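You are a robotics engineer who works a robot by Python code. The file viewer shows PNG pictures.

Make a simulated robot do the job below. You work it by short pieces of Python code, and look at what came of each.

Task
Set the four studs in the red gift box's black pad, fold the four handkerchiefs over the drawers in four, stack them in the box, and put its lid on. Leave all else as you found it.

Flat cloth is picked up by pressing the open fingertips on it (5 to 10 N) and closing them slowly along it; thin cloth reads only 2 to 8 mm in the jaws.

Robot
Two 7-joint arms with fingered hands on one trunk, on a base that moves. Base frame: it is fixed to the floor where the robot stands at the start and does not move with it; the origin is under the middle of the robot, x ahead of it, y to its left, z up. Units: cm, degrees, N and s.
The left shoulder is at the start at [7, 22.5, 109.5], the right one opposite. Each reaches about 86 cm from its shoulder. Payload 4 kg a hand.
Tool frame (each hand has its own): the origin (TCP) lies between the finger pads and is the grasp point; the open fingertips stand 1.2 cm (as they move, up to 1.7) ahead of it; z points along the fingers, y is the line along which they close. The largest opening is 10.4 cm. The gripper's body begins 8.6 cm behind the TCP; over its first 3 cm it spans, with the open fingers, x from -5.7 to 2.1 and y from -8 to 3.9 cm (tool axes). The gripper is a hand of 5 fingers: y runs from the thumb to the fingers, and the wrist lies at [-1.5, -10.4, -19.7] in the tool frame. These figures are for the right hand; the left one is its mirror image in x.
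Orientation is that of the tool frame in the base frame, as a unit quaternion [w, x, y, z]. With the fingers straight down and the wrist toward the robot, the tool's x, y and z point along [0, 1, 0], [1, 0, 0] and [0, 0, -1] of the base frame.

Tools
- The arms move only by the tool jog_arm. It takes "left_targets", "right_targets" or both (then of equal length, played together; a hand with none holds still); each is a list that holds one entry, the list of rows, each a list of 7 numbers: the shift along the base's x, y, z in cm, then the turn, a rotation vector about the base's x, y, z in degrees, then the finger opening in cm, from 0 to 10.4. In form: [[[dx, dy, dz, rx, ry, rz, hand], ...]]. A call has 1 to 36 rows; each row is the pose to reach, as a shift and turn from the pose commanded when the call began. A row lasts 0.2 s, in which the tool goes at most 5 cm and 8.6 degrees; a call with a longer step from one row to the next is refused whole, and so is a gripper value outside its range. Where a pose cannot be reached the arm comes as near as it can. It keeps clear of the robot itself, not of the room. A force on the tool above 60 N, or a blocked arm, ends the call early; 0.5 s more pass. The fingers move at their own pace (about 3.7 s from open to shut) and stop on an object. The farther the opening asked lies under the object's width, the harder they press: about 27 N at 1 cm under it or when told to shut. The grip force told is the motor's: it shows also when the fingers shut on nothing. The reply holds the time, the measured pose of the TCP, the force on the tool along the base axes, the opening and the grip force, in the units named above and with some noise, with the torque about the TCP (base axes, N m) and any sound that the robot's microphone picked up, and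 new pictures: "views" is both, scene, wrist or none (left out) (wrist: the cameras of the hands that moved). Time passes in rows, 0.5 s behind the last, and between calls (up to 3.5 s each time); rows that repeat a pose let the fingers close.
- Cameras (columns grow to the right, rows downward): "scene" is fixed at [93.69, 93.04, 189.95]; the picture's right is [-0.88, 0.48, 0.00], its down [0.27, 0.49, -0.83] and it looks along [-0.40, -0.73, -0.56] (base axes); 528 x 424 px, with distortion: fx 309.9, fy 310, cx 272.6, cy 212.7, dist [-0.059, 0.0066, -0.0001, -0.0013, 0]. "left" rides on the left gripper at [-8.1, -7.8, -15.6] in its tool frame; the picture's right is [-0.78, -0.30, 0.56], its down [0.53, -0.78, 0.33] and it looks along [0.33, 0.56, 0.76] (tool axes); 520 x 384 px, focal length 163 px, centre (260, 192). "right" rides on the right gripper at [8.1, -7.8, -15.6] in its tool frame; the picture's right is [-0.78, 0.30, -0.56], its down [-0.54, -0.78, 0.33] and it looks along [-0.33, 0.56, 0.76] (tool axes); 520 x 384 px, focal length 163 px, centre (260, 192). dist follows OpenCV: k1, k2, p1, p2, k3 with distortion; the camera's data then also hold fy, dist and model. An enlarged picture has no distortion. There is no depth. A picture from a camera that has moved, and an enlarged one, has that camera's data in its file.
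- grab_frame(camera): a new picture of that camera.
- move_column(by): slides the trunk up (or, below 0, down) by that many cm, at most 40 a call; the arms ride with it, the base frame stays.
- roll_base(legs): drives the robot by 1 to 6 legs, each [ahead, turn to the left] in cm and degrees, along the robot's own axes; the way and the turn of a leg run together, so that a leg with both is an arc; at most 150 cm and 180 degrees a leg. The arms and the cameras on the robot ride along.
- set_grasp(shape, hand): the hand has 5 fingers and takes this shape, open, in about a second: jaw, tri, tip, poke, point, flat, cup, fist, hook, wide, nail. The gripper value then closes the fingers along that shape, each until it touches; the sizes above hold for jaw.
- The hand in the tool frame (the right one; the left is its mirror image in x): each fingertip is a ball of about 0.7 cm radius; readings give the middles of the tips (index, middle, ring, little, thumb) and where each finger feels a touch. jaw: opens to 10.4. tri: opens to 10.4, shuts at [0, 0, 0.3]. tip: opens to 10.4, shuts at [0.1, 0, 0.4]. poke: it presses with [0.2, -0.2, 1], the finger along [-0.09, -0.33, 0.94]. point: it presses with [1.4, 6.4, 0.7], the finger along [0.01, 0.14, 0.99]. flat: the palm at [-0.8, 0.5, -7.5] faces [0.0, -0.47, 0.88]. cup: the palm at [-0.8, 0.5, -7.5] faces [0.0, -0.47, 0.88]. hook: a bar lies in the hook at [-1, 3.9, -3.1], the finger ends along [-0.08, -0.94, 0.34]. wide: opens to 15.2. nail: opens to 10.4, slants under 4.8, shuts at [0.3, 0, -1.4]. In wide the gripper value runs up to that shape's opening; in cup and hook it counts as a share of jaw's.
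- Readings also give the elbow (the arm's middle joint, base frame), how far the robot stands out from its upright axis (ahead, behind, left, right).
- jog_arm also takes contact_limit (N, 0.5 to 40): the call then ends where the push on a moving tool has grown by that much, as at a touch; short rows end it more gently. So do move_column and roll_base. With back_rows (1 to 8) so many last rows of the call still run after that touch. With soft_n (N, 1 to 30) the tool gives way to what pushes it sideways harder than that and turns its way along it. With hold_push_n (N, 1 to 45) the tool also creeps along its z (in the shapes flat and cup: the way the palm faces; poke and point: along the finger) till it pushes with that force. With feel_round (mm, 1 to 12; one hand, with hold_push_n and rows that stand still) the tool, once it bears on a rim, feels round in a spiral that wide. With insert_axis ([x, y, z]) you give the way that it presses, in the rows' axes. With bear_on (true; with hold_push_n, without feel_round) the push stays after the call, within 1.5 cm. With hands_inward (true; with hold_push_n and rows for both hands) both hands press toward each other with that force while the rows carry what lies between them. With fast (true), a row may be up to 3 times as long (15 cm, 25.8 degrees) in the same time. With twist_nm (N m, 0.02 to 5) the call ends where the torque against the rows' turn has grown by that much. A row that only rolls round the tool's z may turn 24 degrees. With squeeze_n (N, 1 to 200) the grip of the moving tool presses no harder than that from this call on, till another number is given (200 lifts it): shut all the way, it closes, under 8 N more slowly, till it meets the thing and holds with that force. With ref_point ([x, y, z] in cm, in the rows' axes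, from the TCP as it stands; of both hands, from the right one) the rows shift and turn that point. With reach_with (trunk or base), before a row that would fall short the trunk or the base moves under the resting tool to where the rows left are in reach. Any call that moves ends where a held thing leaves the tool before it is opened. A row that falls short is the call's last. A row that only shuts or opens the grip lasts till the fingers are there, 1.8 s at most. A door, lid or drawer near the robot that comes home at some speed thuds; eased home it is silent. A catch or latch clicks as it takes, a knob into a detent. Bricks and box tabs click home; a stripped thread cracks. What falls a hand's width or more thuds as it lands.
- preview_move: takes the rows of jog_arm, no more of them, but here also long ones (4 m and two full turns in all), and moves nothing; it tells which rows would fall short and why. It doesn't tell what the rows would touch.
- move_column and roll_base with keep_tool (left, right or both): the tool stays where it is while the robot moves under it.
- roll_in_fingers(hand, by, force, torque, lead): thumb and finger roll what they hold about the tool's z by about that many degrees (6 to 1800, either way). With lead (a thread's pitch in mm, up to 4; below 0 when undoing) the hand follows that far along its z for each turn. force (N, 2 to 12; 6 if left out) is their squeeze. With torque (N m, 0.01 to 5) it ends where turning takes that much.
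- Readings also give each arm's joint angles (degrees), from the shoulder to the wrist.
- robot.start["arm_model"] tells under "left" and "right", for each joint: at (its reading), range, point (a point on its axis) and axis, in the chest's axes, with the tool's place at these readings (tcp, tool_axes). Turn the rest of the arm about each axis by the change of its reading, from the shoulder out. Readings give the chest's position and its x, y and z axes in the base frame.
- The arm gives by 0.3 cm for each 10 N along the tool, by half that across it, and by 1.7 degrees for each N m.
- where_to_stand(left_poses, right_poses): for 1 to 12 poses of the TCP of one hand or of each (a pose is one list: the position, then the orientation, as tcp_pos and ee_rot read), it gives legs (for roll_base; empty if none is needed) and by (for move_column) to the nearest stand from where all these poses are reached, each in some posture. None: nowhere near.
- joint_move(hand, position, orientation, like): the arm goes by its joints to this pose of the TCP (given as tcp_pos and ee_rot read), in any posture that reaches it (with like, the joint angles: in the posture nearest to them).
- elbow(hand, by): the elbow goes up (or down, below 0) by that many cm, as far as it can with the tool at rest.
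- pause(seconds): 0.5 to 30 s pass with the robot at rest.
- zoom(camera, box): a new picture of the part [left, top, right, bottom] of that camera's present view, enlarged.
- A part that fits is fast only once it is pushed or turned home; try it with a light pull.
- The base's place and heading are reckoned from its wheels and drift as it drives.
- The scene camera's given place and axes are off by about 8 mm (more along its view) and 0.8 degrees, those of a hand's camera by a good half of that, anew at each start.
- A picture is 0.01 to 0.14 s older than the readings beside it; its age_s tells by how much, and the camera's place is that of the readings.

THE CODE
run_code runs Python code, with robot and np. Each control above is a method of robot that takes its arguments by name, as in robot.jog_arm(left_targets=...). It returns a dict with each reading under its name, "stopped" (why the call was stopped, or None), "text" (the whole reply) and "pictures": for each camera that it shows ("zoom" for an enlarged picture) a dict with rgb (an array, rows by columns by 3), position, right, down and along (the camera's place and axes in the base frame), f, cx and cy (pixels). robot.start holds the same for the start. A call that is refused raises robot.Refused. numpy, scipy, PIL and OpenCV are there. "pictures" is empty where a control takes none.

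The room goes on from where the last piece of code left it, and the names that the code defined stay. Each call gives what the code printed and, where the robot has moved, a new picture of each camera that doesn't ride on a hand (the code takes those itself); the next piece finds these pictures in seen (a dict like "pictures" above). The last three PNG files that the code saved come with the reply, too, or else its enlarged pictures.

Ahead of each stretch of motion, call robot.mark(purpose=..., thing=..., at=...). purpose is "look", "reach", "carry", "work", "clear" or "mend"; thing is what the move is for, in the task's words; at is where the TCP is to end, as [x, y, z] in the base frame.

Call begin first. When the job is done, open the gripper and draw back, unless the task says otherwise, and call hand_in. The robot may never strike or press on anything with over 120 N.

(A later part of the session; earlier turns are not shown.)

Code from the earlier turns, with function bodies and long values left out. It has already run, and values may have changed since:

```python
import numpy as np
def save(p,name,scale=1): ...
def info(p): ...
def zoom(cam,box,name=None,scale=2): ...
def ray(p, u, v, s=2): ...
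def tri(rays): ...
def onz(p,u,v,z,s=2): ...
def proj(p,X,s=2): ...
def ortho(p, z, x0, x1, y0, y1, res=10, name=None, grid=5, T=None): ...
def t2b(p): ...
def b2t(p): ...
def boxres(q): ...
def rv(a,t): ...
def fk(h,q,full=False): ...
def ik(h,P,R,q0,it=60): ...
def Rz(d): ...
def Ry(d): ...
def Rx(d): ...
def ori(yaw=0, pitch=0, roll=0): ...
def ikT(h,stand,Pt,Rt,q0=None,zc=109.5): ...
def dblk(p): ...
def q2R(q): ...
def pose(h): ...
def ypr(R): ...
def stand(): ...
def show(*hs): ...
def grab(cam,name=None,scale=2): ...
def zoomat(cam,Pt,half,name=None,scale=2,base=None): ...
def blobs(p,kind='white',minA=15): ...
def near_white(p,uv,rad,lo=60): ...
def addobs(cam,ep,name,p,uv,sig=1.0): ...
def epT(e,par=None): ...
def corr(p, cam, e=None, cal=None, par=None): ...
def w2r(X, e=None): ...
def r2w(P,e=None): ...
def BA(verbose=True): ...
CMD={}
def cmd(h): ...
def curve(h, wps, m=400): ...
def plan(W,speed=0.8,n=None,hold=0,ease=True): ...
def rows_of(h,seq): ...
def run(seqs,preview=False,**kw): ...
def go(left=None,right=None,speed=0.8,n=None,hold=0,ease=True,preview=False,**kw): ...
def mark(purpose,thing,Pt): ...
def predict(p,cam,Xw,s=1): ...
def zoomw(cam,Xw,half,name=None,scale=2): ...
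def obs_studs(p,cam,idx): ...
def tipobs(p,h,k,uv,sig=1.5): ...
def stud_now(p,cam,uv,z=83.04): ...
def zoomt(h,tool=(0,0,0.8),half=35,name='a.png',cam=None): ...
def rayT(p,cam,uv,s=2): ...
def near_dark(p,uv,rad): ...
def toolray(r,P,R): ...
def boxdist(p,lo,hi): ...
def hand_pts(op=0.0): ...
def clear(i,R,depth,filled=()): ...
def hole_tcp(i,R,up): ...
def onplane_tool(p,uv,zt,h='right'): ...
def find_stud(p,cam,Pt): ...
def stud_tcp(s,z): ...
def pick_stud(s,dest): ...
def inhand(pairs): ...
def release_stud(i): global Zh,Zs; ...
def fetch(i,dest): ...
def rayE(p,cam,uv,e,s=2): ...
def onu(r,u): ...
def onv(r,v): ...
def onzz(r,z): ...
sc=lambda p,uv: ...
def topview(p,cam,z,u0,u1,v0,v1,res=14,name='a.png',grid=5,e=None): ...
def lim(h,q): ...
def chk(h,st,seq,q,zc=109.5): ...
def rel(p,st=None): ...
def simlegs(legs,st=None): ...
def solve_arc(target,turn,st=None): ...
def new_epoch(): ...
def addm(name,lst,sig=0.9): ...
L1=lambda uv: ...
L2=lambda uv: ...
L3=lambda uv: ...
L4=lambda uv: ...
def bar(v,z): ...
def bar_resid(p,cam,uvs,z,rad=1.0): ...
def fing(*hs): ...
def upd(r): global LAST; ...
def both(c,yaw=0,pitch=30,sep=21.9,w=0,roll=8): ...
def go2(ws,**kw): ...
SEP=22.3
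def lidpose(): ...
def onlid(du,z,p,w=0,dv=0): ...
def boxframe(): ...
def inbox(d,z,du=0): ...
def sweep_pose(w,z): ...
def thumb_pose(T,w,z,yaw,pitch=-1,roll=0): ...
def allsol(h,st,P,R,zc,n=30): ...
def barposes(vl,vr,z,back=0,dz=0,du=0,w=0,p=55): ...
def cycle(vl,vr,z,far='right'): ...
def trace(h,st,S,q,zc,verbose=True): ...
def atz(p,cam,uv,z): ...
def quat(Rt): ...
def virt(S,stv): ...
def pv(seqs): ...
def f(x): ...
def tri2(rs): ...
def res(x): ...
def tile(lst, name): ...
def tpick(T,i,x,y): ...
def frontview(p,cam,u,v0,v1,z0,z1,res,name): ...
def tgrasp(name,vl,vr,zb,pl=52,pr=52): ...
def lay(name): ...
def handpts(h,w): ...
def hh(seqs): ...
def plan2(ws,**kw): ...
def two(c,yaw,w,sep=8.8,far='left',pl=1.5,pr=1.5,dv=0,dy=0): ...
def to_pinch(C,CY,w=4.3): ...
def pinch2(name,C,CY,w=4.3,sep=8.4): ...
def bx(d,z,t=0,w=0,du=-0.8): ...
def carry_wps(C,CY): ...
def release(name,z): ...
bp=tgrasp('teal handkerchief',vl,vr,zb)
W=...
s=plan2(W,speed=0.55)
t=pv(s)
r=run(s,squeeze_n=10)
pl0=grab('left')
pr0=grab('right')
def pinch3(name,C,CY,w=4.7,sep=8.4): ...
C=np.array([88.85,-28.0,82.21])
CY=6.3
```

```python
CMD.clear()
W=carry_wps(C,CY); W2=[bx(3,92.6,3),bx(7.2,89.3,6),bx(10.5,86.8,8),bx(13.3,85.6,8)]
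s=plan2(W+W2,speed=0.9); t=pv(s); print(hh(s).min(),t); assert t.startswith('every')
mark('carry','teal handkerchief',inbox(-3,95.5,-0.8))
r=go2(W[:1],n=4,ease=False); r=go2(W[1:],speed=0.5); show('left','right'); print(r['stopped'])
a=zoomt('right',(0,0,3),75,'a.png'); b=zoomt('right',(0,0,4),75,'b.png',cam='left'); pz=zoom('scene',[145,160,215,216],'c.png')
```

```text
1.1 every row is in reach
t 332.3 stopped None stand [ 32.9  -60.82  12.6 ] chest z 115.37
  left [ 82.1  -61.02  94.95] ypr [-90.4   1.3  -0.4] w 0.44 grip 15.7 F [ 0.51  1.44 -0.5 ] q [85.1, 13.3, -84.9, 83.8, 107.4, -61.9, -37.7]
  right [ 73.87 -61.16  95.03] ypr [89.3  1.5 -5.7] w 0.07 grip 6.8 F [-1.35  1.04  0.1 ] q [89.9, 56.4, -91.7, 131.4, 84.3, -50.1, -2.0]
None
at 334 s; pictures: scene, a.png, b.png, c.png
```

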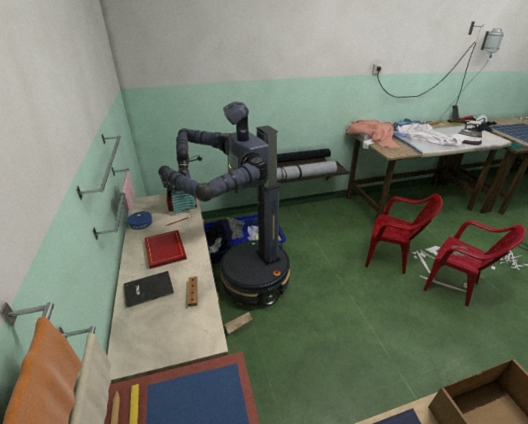

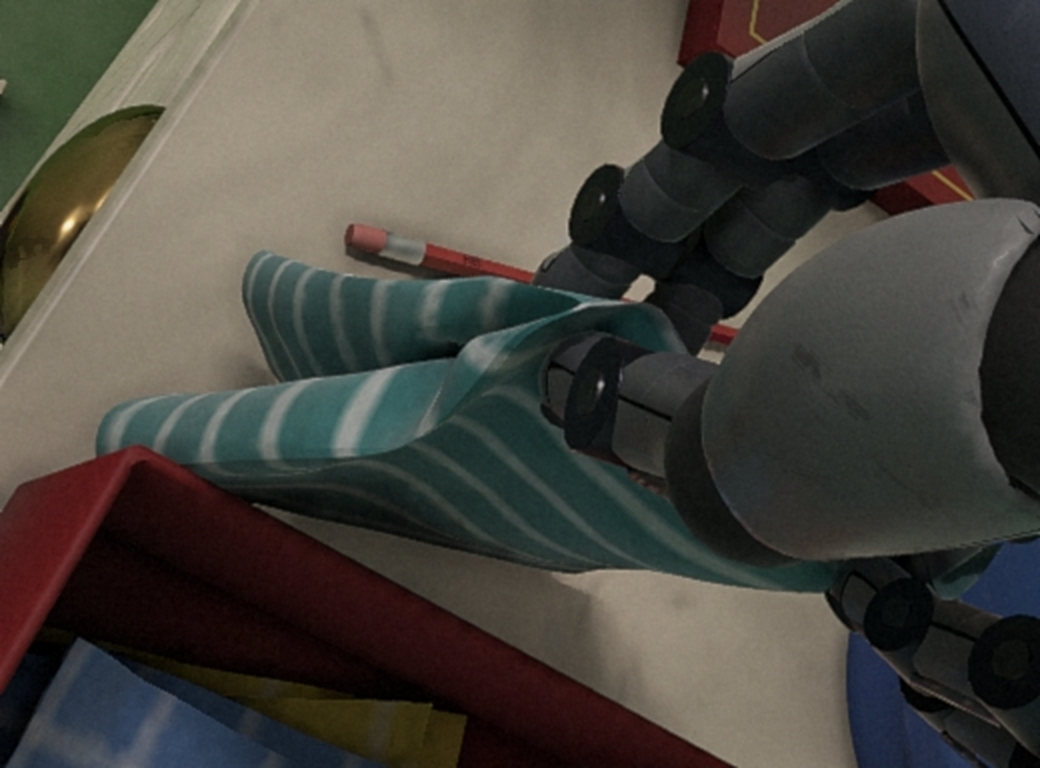

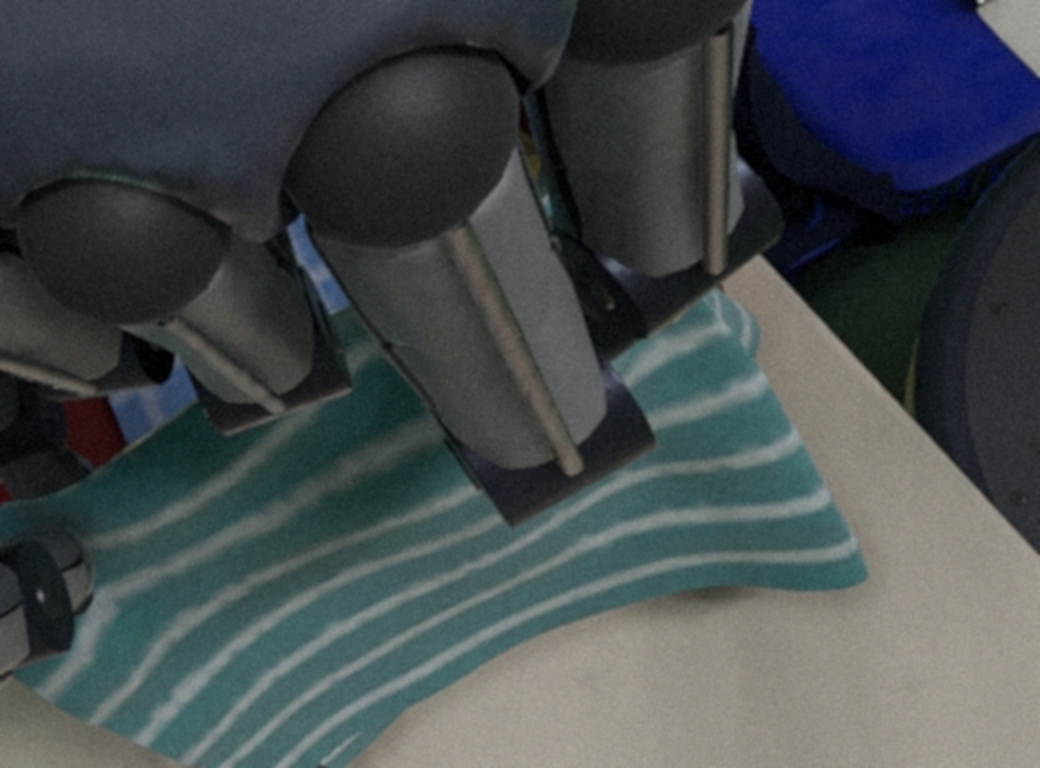

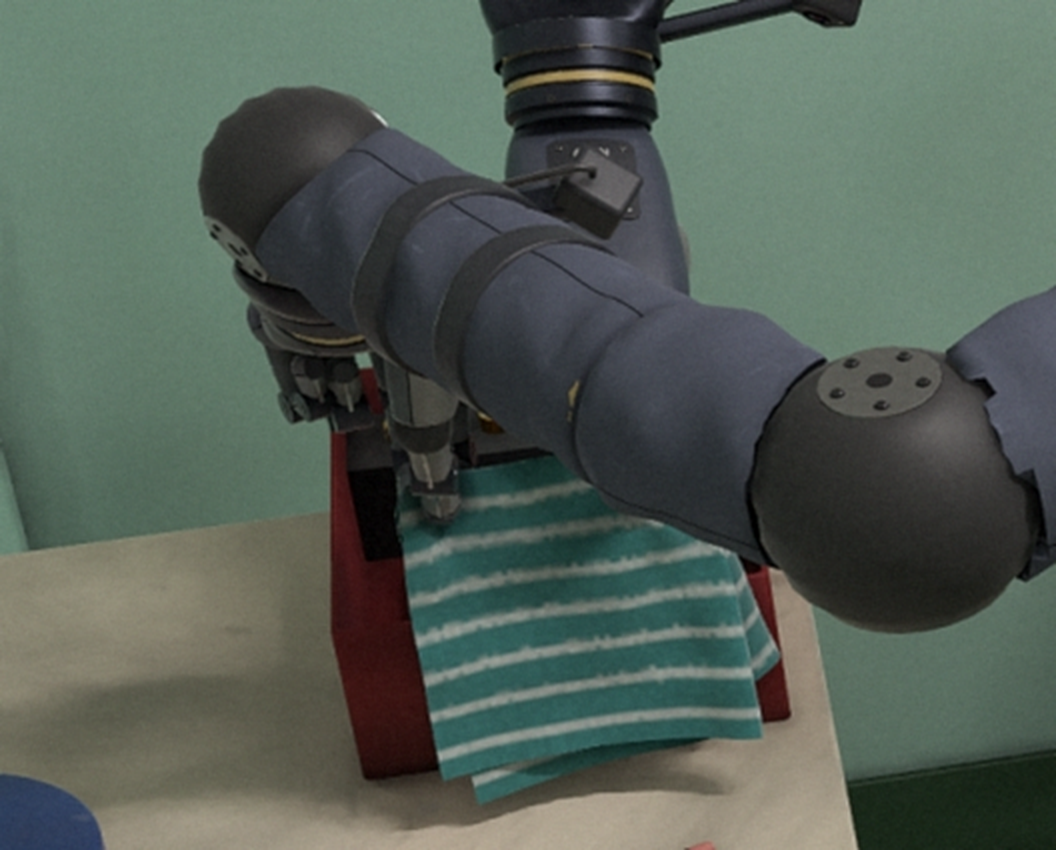

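```python
print('lead',np.round(tri2([rayT(a,'right',(98,435)),rayT(pz,'scene',(781,662))]),1))
print('trail',np.round(tri2([rayT(a,'right',(250,262)),rayT(pz,'scene',(761,738)),rayT(b,'left',(866,580))]),1))
for uv in [(445,778),(481,803)]:
    o,d=rayT(pz,'scene',uv); print('far',[np.round(o+d*(v-o[1])/d[1],1) for v in (-60,-62)])
```

```text
lead [ 69.8 -63.1  83.5]
trail [ 71.  -57.7  83.1]
far [array([ 83.9, -60. ,  82.3]), array([ 84.1, -62. ,  81. ])]
far [array([ 82.7, -60. ,  80.8]), array([ 82.8, -62. ,  79.5])]
at 334 s; pictures: none, as the robot has not moved
```

```python
CMD.clear()
W2=[bx(-1,94.6,1,du=0.9),bx(3,92.2,3,du=0.9),bx(7.2,89.0,6,du=0.8),bx(10.5,86.8,8,du=0.4),bx(13.5,85.4,8,du=0)]
s=plan2(W2,n=19); t=pv(s); print(t); assert t.startswith('every')
mark('carry','teal handkerchief',inbox(13.5,85.4,0))
r=run(s); show('left','right'); print(r['stopped'])
pl0=zoomw('left',r2w(inbox(6,83)),130,'a.png'); pz=zoom('scene',[150,170,210,218],'c.png')
```

```text
every row is in reach
t 341.5 stopped None stand [ 32.9  -60.82  12.6 ] chest z 115.25
  left [ 82.77 -77.6   85.41] ypr [-91.1  -6.7  -0.1] w 0.0 grip 15.2 F [-1.02  1.42  0.  ] q [79.8, -20.1, -93.7, 51.0, 100.8, -58.8, -37.7]
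  right [ 74.34 -77.52  85.35] ypr [89.4  9.3 -6. ] w 0.07 grip 6.9 F [-0.75  0.66  0.  ] q [70.5, 88.2, -95.3, 126.0, 113.8, -34.5, -63.9]
None
at 342 s; pictures: scene, a.png, c.png
```

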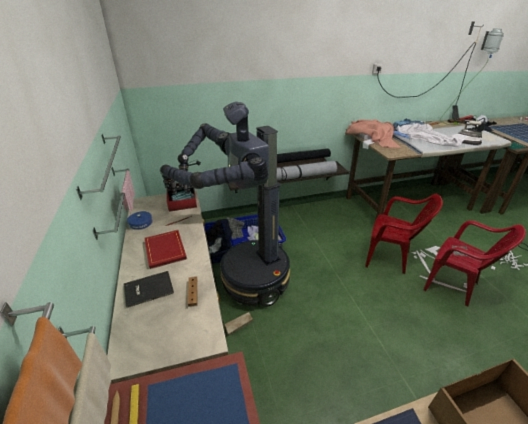

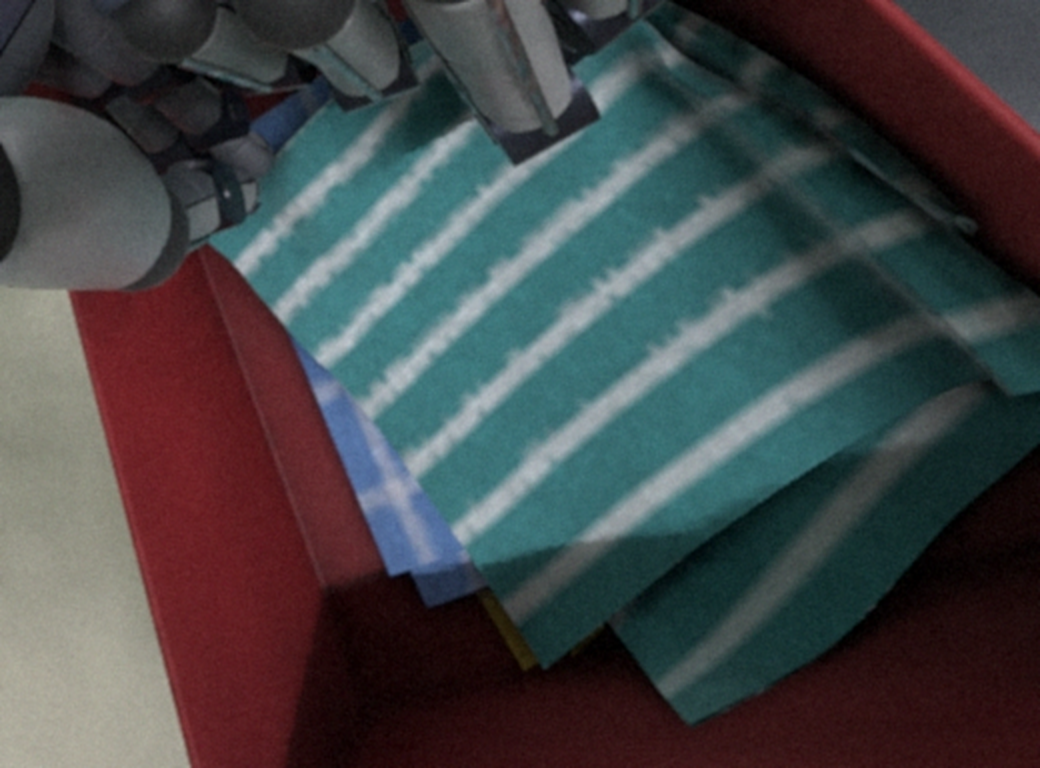

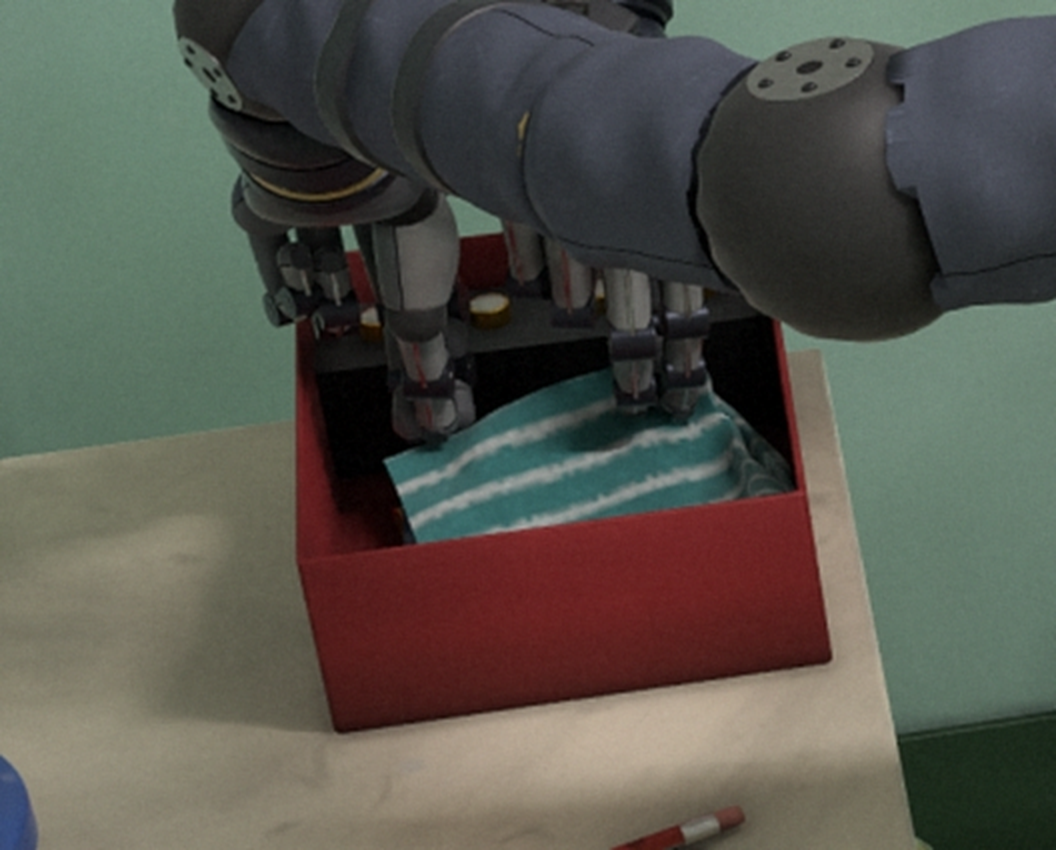

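```python
pl1=grab('left','a.png'); pr1=zoomw('right',r2w(inbox(10,83)),110,'b.png')
pl2=zoomw('left',r2w(inbox(4,83,-4)),120)
topview(pl1,'left',82.6,66,90,-86,-60,res=30,name='c.png',grid=2)
```

```text
at 346 s; pictures: a.png, b.png, c.png
```

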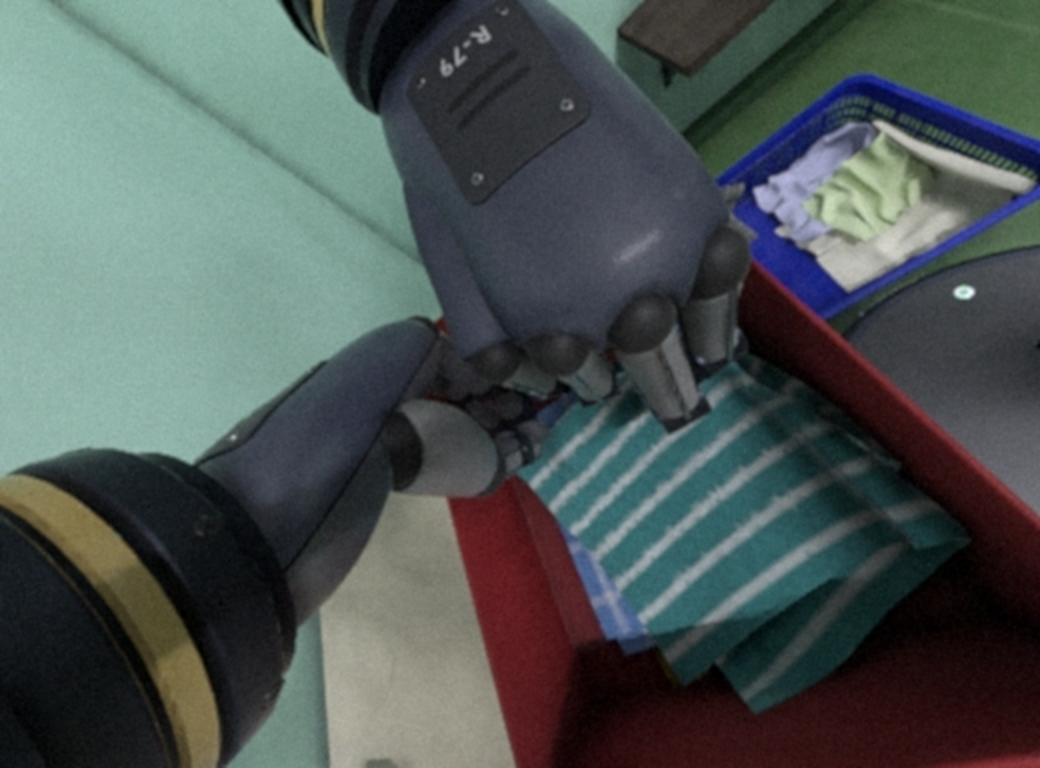

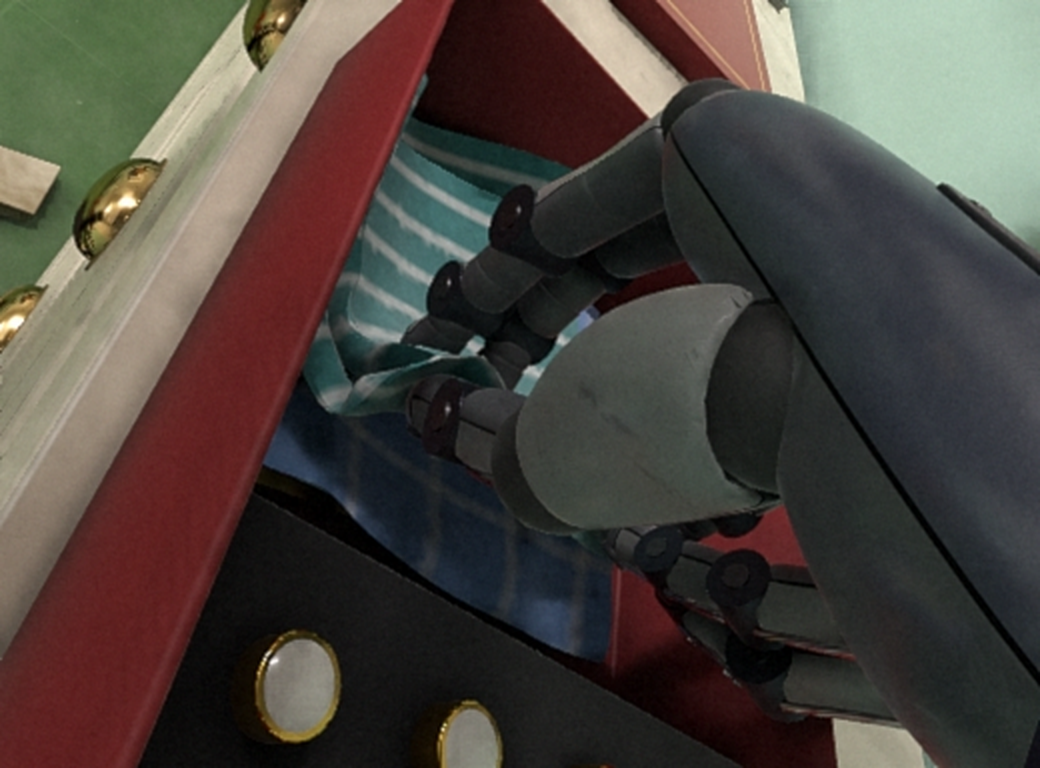

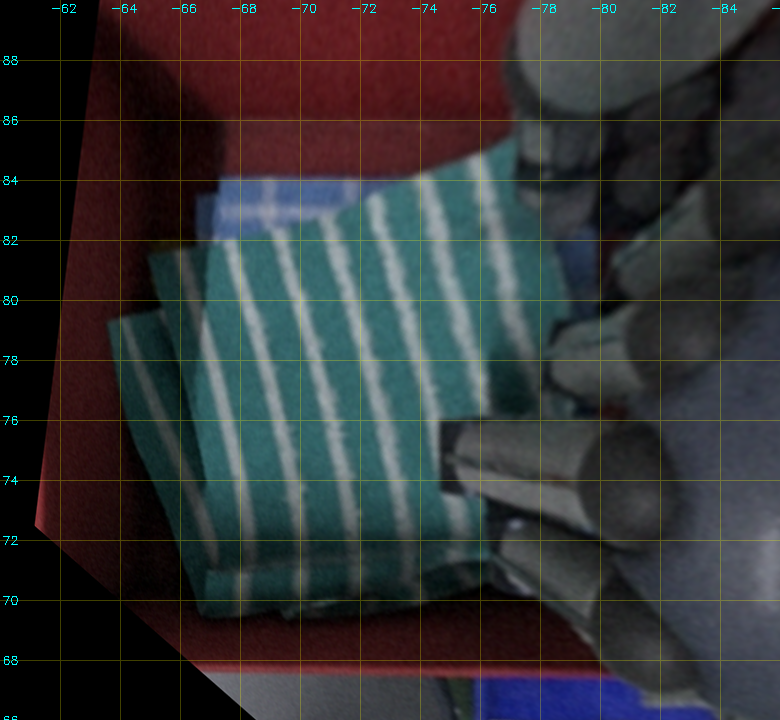

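```python
print('corner',np.round(tri2([rayT(pl0,'left',(208,240)),rayT(pz,'scene',(386,461))]),2))
# silhouette of the ridge: intersect scene rays with the cone of left-camera rays
Lr=[(208,240),(240,200),(275,157),(305,125),(335,98),(400,55)]
for uv in [(440,443),(480,417),(540,388),(600,372)]:
    o,d=rayT(pz,'scene',uv); best=None
    for i in range(len(Lr)-1):
        for t in np.linspace(0,1,20):
            q=np.array(Lr[i])*(1-t)+np.array(Lr[i+1])*t; o2,d2=rayT(pl0,'left',q)
            n=np.cross(d,d2); e=abs((o2-o)@n)/np.linalg.norm(n)
            if best is None or e<best[0]: best=(e,tri2([(o,d),(o2,d2)]))
    print(uv,round(best[0],2),np.round(best[1],1),[np.round(o+d*(v-o[1])/d[1],1) for v in (-77,-78)])
a=zoomw('right',r2w(np.array([81,-79,83.5])),50,'a.png'); b=zoomw('left',r2w(np.array([82,-77,83.5])),45,'b.png'); pz=zoom('scene',[163,183,199,212],'c.png')
```

```text
corner [ 84.63 -76.76  84.06]
(440, 443) 0.02 [ 82.6 -77.4  84.1] [array([ 82.6, -77. ,  84.4]), array([ 82.6, -78. ,  83.8])]
(480, 417) 0.01 [ 81.  -77.6  84.9] [array([ 81. , -77. ,  85.3]), array([ 81. , -78. ,  84.7])]
(540, 388) 0.03 [ 78.6 -77.8  85.7] [array([ 78.6, -77. ,  86.1]), array([ 78.6, -78. ,  85.6])]
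(600, 372) 0.29 [ 76.5 -77.6  86.1] [array([ 76.3, -77. ,  86.5]), array([ 76.3, -78. ,  85.9])]
at 349 s; pictures: a.png, b.png, c.png
```

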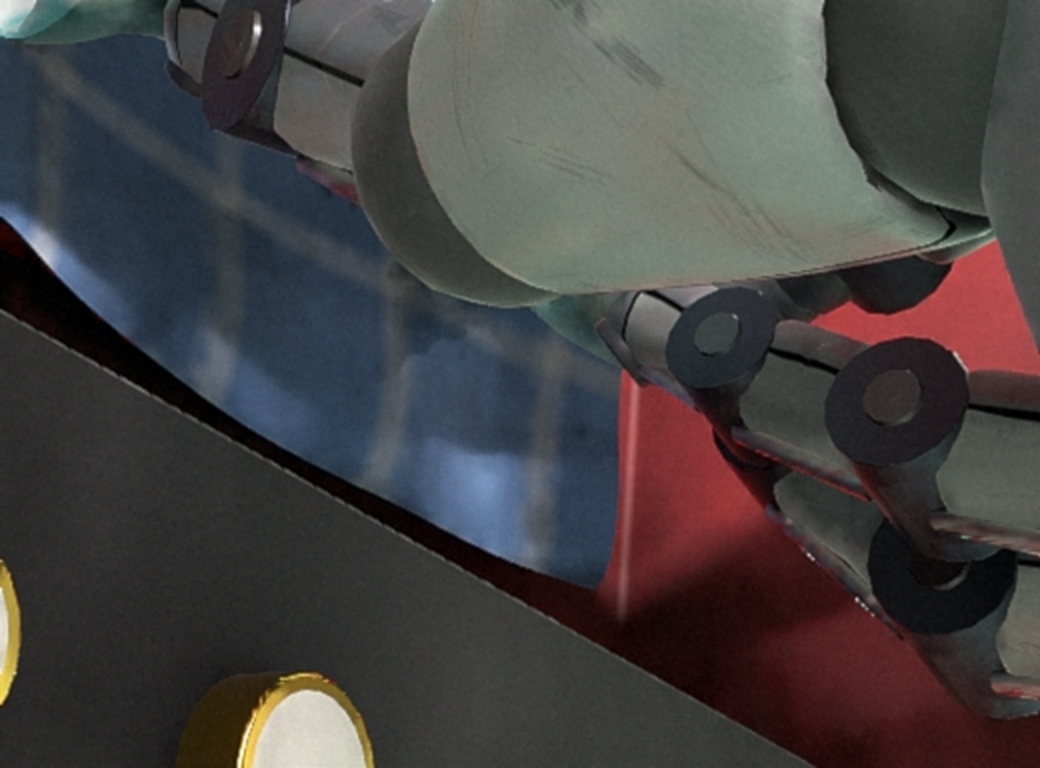

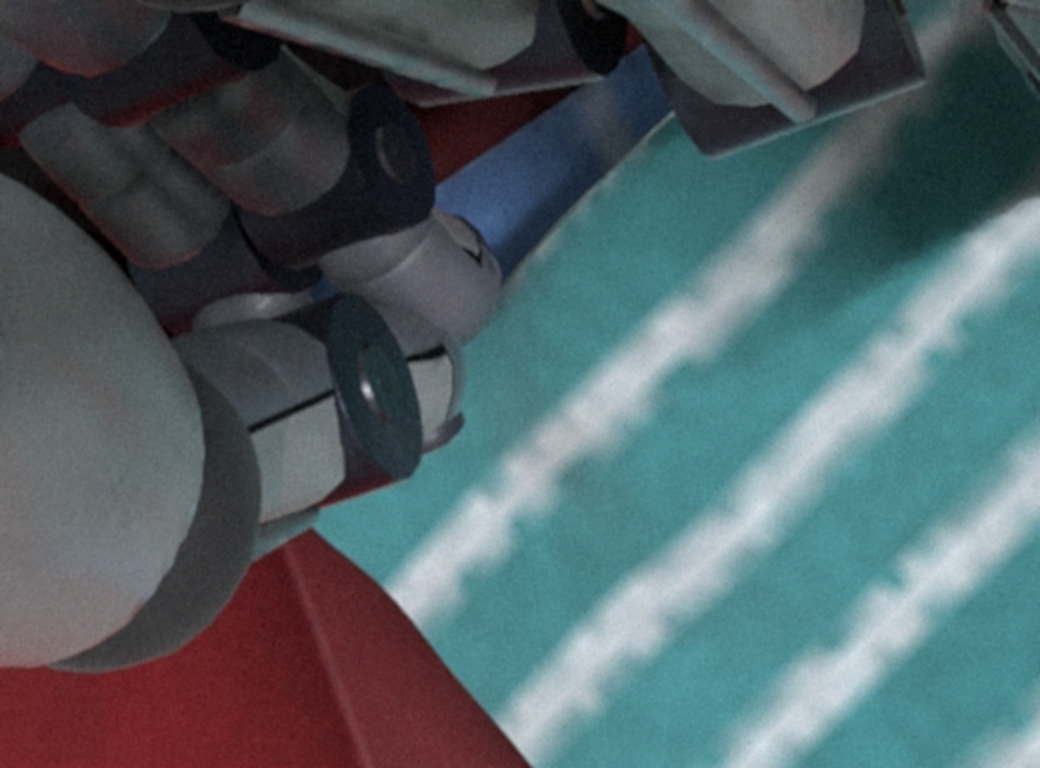

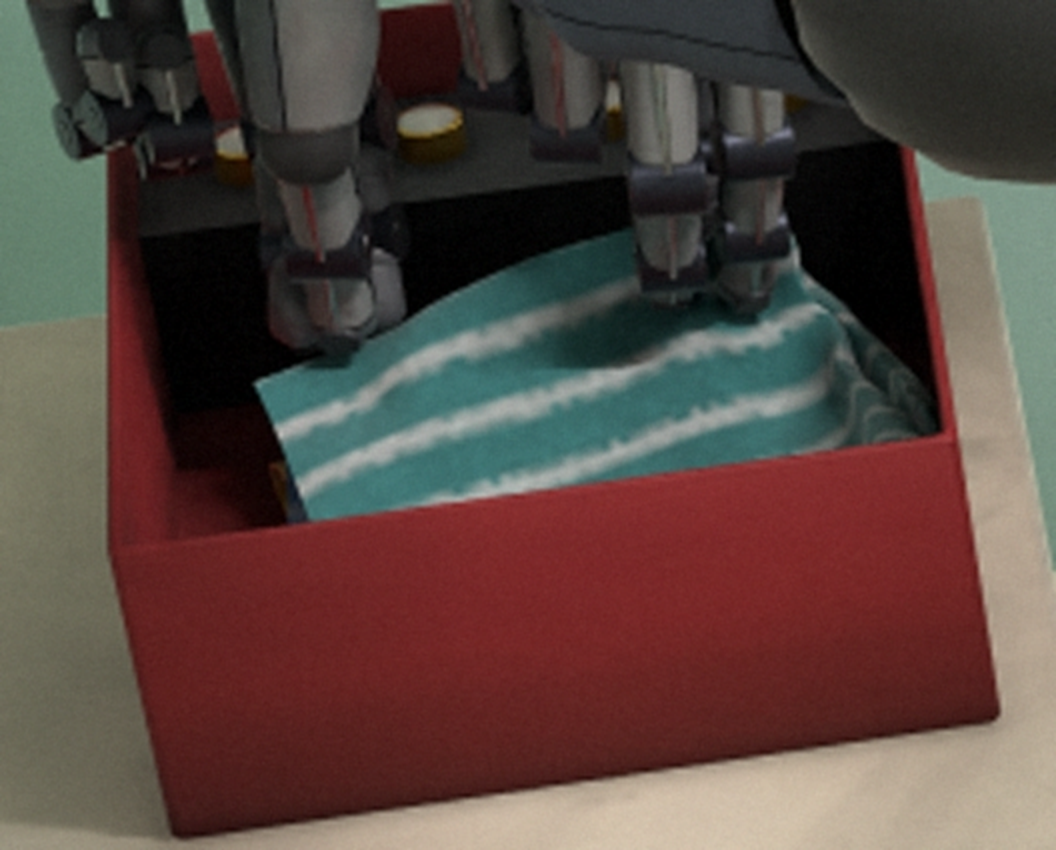

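```python
RLm=ori(-88,-5,-6)
Wl=[(np.array([82.2,-76.9,85.9]),RLm,4.2),(np.array([81.8,-76.7,84.4]),RLm,4.2),(np.array([81.7,-75.4,84.0]),RLm,1.6)]
Rr=cmd('right')
print(hh({'left':Wl,'right':[Rr]*3}), go(left=Wl,preview=True)[:100])
mark('mend','teal handkerchief',Wl[-1][0])
r=go(left=Wl[:1],n=5,hold=1); r=go(left=Wl[1:2],n=4); show('left','right')
a=zoomw('right',r2w(np.array([81,-79,83.5])),50,'a.png'); b=zoomw('left',r2w(np.array([82,-77,83.5])),55,'b.png'); pz=zoom('scene',[163,183,199,212],'c.png')
```

```text
[0.9 0.7 0.6] every row is in reach
left fingertips at the last pose, as now bent (base frame): [[63.1, -91.1, 83.
t 354.4 stopped None stand [ 32.9  -60.82  12.6 ] chest z 115.32
  left [ 81.84 -76.69  84.39] ypr [-88.2  -4.9  -5.9] w 4.18 grip 0.1 F [ 1.06 -0.18  0.1 ] q [78.0, -18.0, -93.7, 51.4, 104.3, -58.8, -36.0]
  right [ 74.34 -77.53  85.36] ypr [89.4  9.2 -6. ] w 0.07 grip 6.7 F [-0.82  0.95 -0.1 ] q [70.4, 88.1, -95.4, 125.9, 113.8, -34.4, -63.9]
at 354 s; pictures: scene, a.png, b.png, c.png
```

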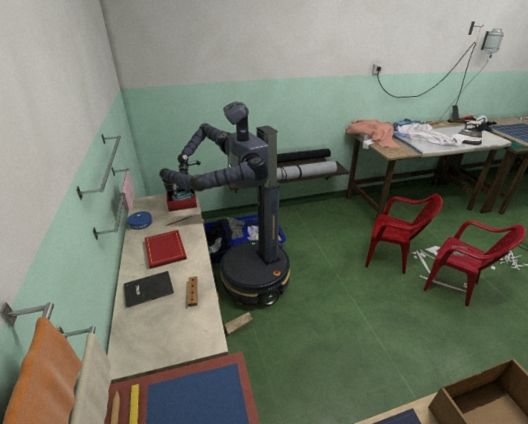

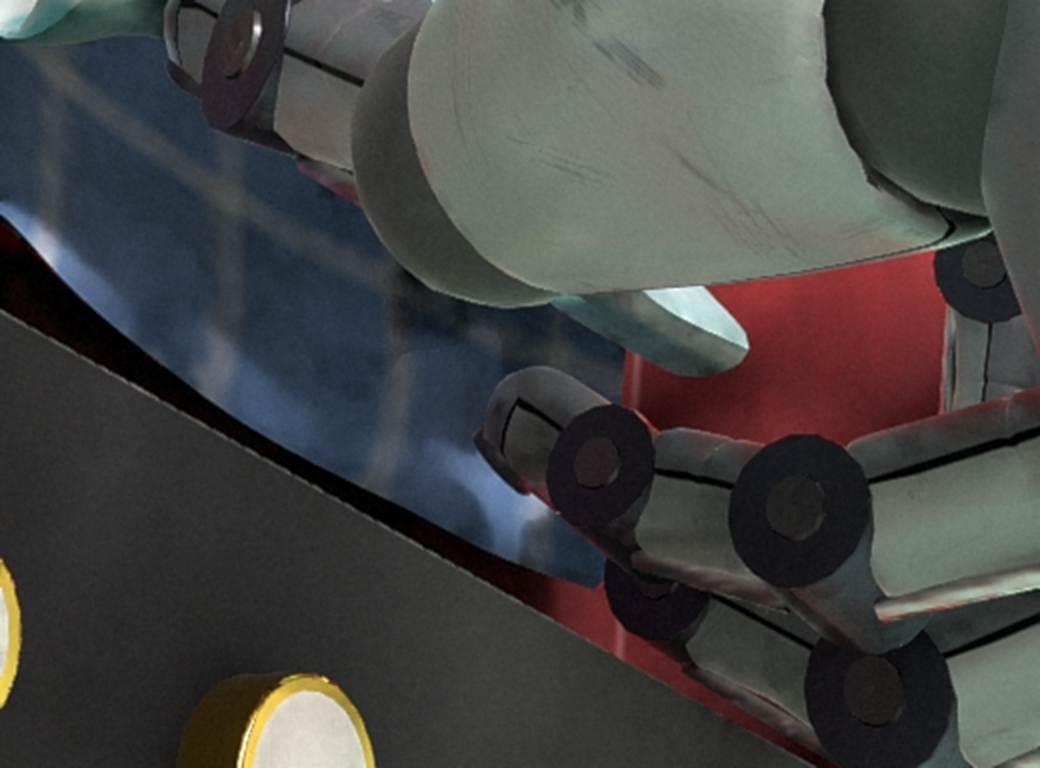

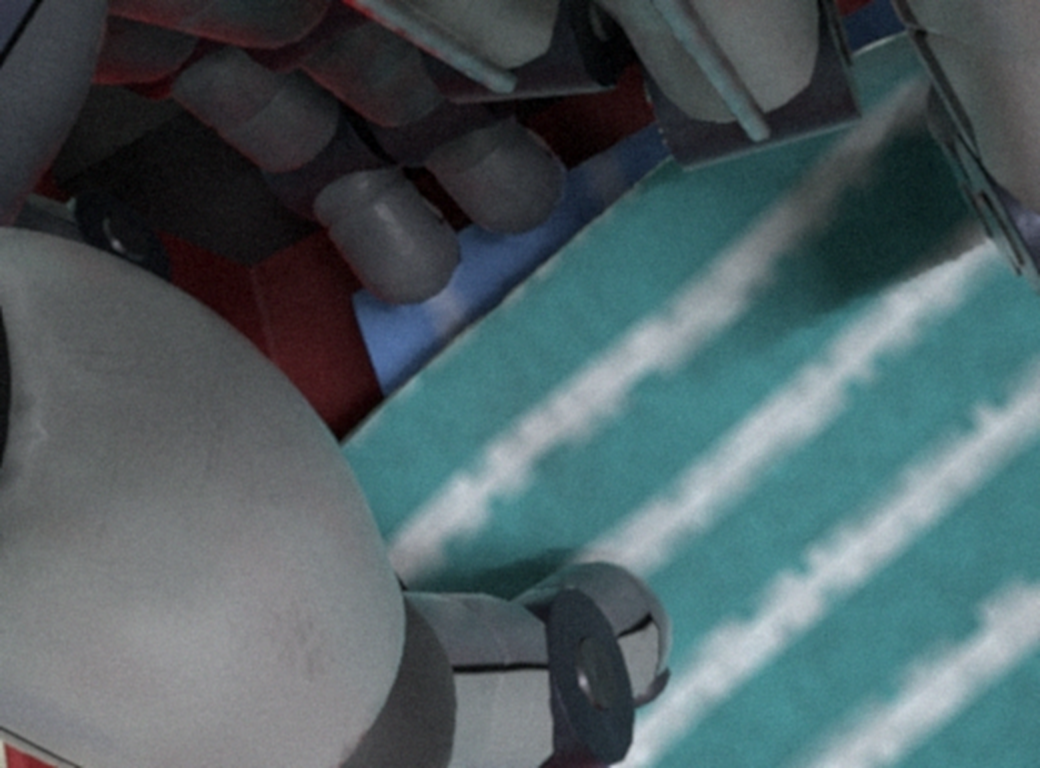

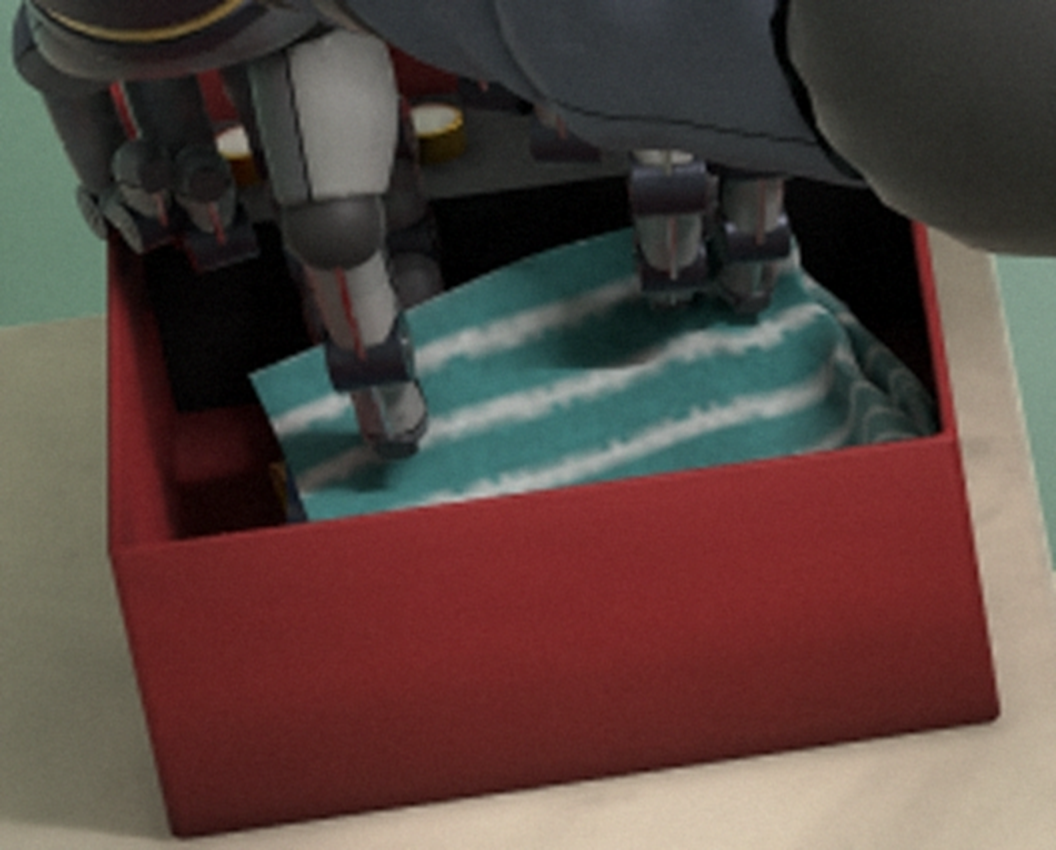

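```python
r=go(left=[(np.array([81.75,-76.5,84.0]),RLm,4.0),(np.array([81.7,-75.3,83.85]),RLm,1.6),(np.array([81.7,-75.0,83.9]),RLm,0)],n=10,hold=2,squeeze_n=12); show('left','right')
a=zoomw('right',r2w(np.array([81,-78,83.5])),55,'a.png'); b=zoomw('left',r2w(np.array([80,-74,83.5])),90,'b.png'); pz=zoom('scene',[163,183,199,212],'c.png')
```

```text
t 357.6 stopped None stand [ 32.9  -60.82  12.6 ] chest z 115.32
  left [ 81.67 -75.04  83.91] ypr [-88.   -5.   -5.9] w 0.93 grip 8.4 F [-0.21 -0.45  0.8 ] q [77.6, -14.7, -93.8, 55.3, 103.5, -58.3, -35.3]
  right [ 74.34 -77.53  85.36] ypr [89.4  9.2 -6. ] w 0.07 grip 6.7 F [-0.78  0.75  0.1 ] q [70.4, 88.1, -95.4, 125.9, 113.8, -34.4, -63.9]
at 358 s; pictures: scene, a.png, b.png, c.png
```

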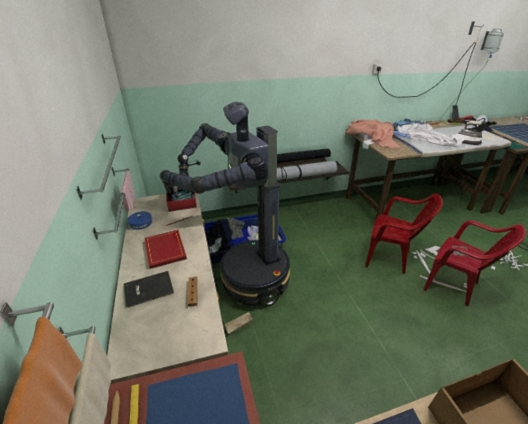

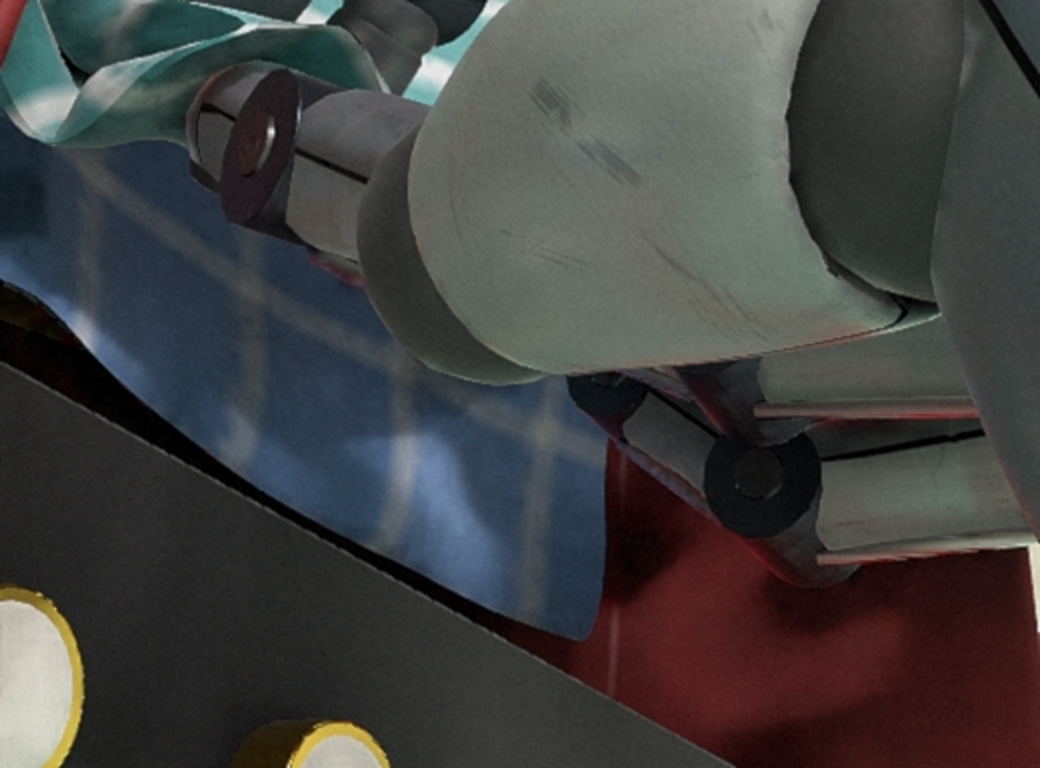

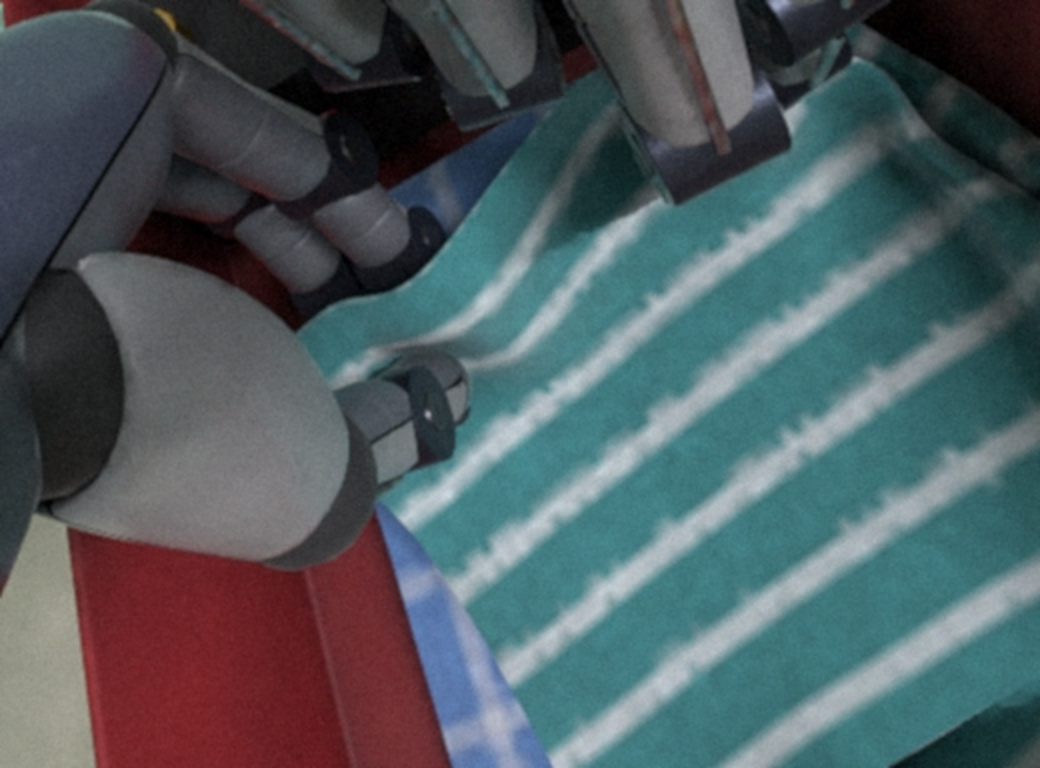

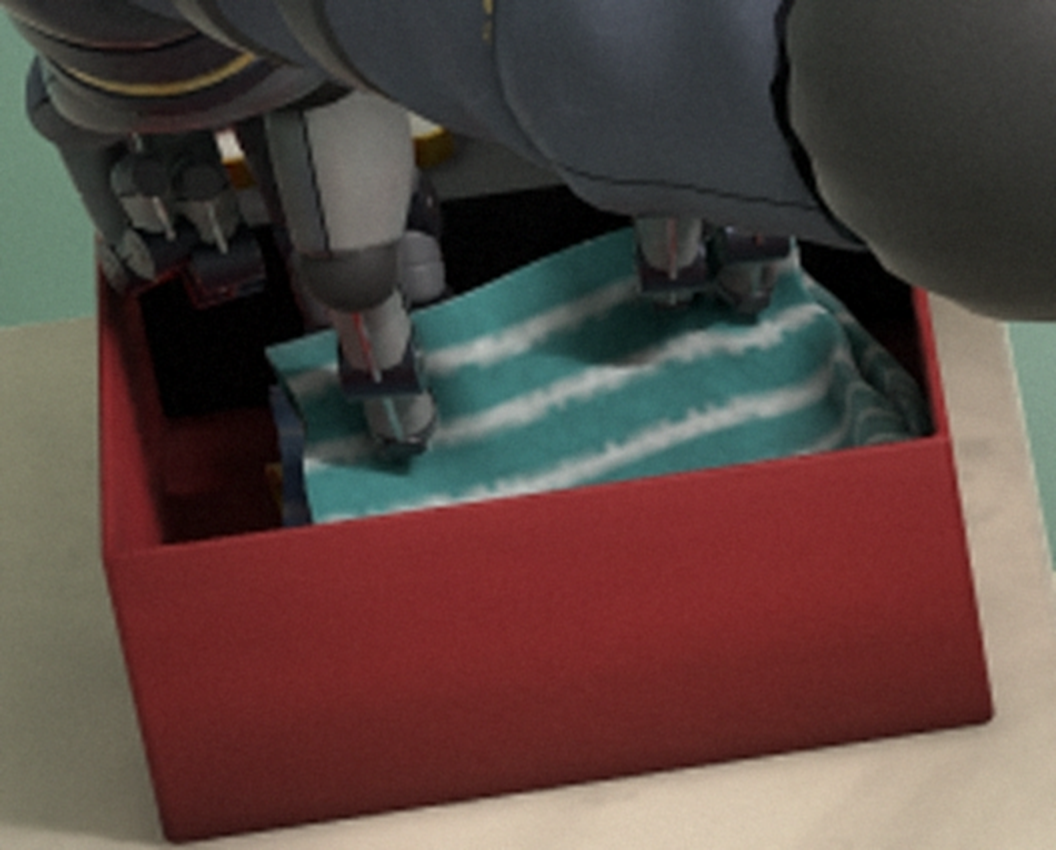

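```python
RLs=ori(-93,-5,-4); RRs=ori(85,9,-6)
W=[((np.array([81.7,-75.3,86.0]),RLm,0),(np.array([74.3,-77.1,86.8]),None,0)),
   ((np.array([82.9,-76.6,88.3]),RLs,0),(np.array([75.5,-76.2,89.0]),RRs,0))]
s=plan2(W,n=10); print(hh(s).min(),pv(s))
mark('mend','teal handkerchief',[79.2,-76.4,88.6])
r=run(s); show('left','right')
pl1=grab('left'); b=zoomw('left',r2w(inbox(6,83)),130,'b.png'); pz=zoom('scene',[163,180,199,209],'c.png')
topview(pl1,'left',82.6,66,90,-86,-60,res=30,name='a.png',grid=2)
```

```text
0.5 every row is in reach
t 360.1 stopped None stand [ 32.9  -60.82  12.6 ] chest z 115.32
  left [ 82.91 -76.61  88.27] ypr [-93.   -5.   -3.9] w 0.22 grip 12.2 F [-0.45  0.21 -0.6 ] q [81.1, -19.2, -89.5, 49.0, 105.1, -64.3, -41.7]
  right [ 75.47 -76.15  89.  ] ypr [85.2  9.2 -6. ] w 0.07 grip 6.4 F [-0.44  0.62 -0.4 ] q [73.6, 87.9, -91.3, 128.9, 107.8, -36.4, -49.6]
at 360 s; pictures: scene, b.png, c.png, a.png
```

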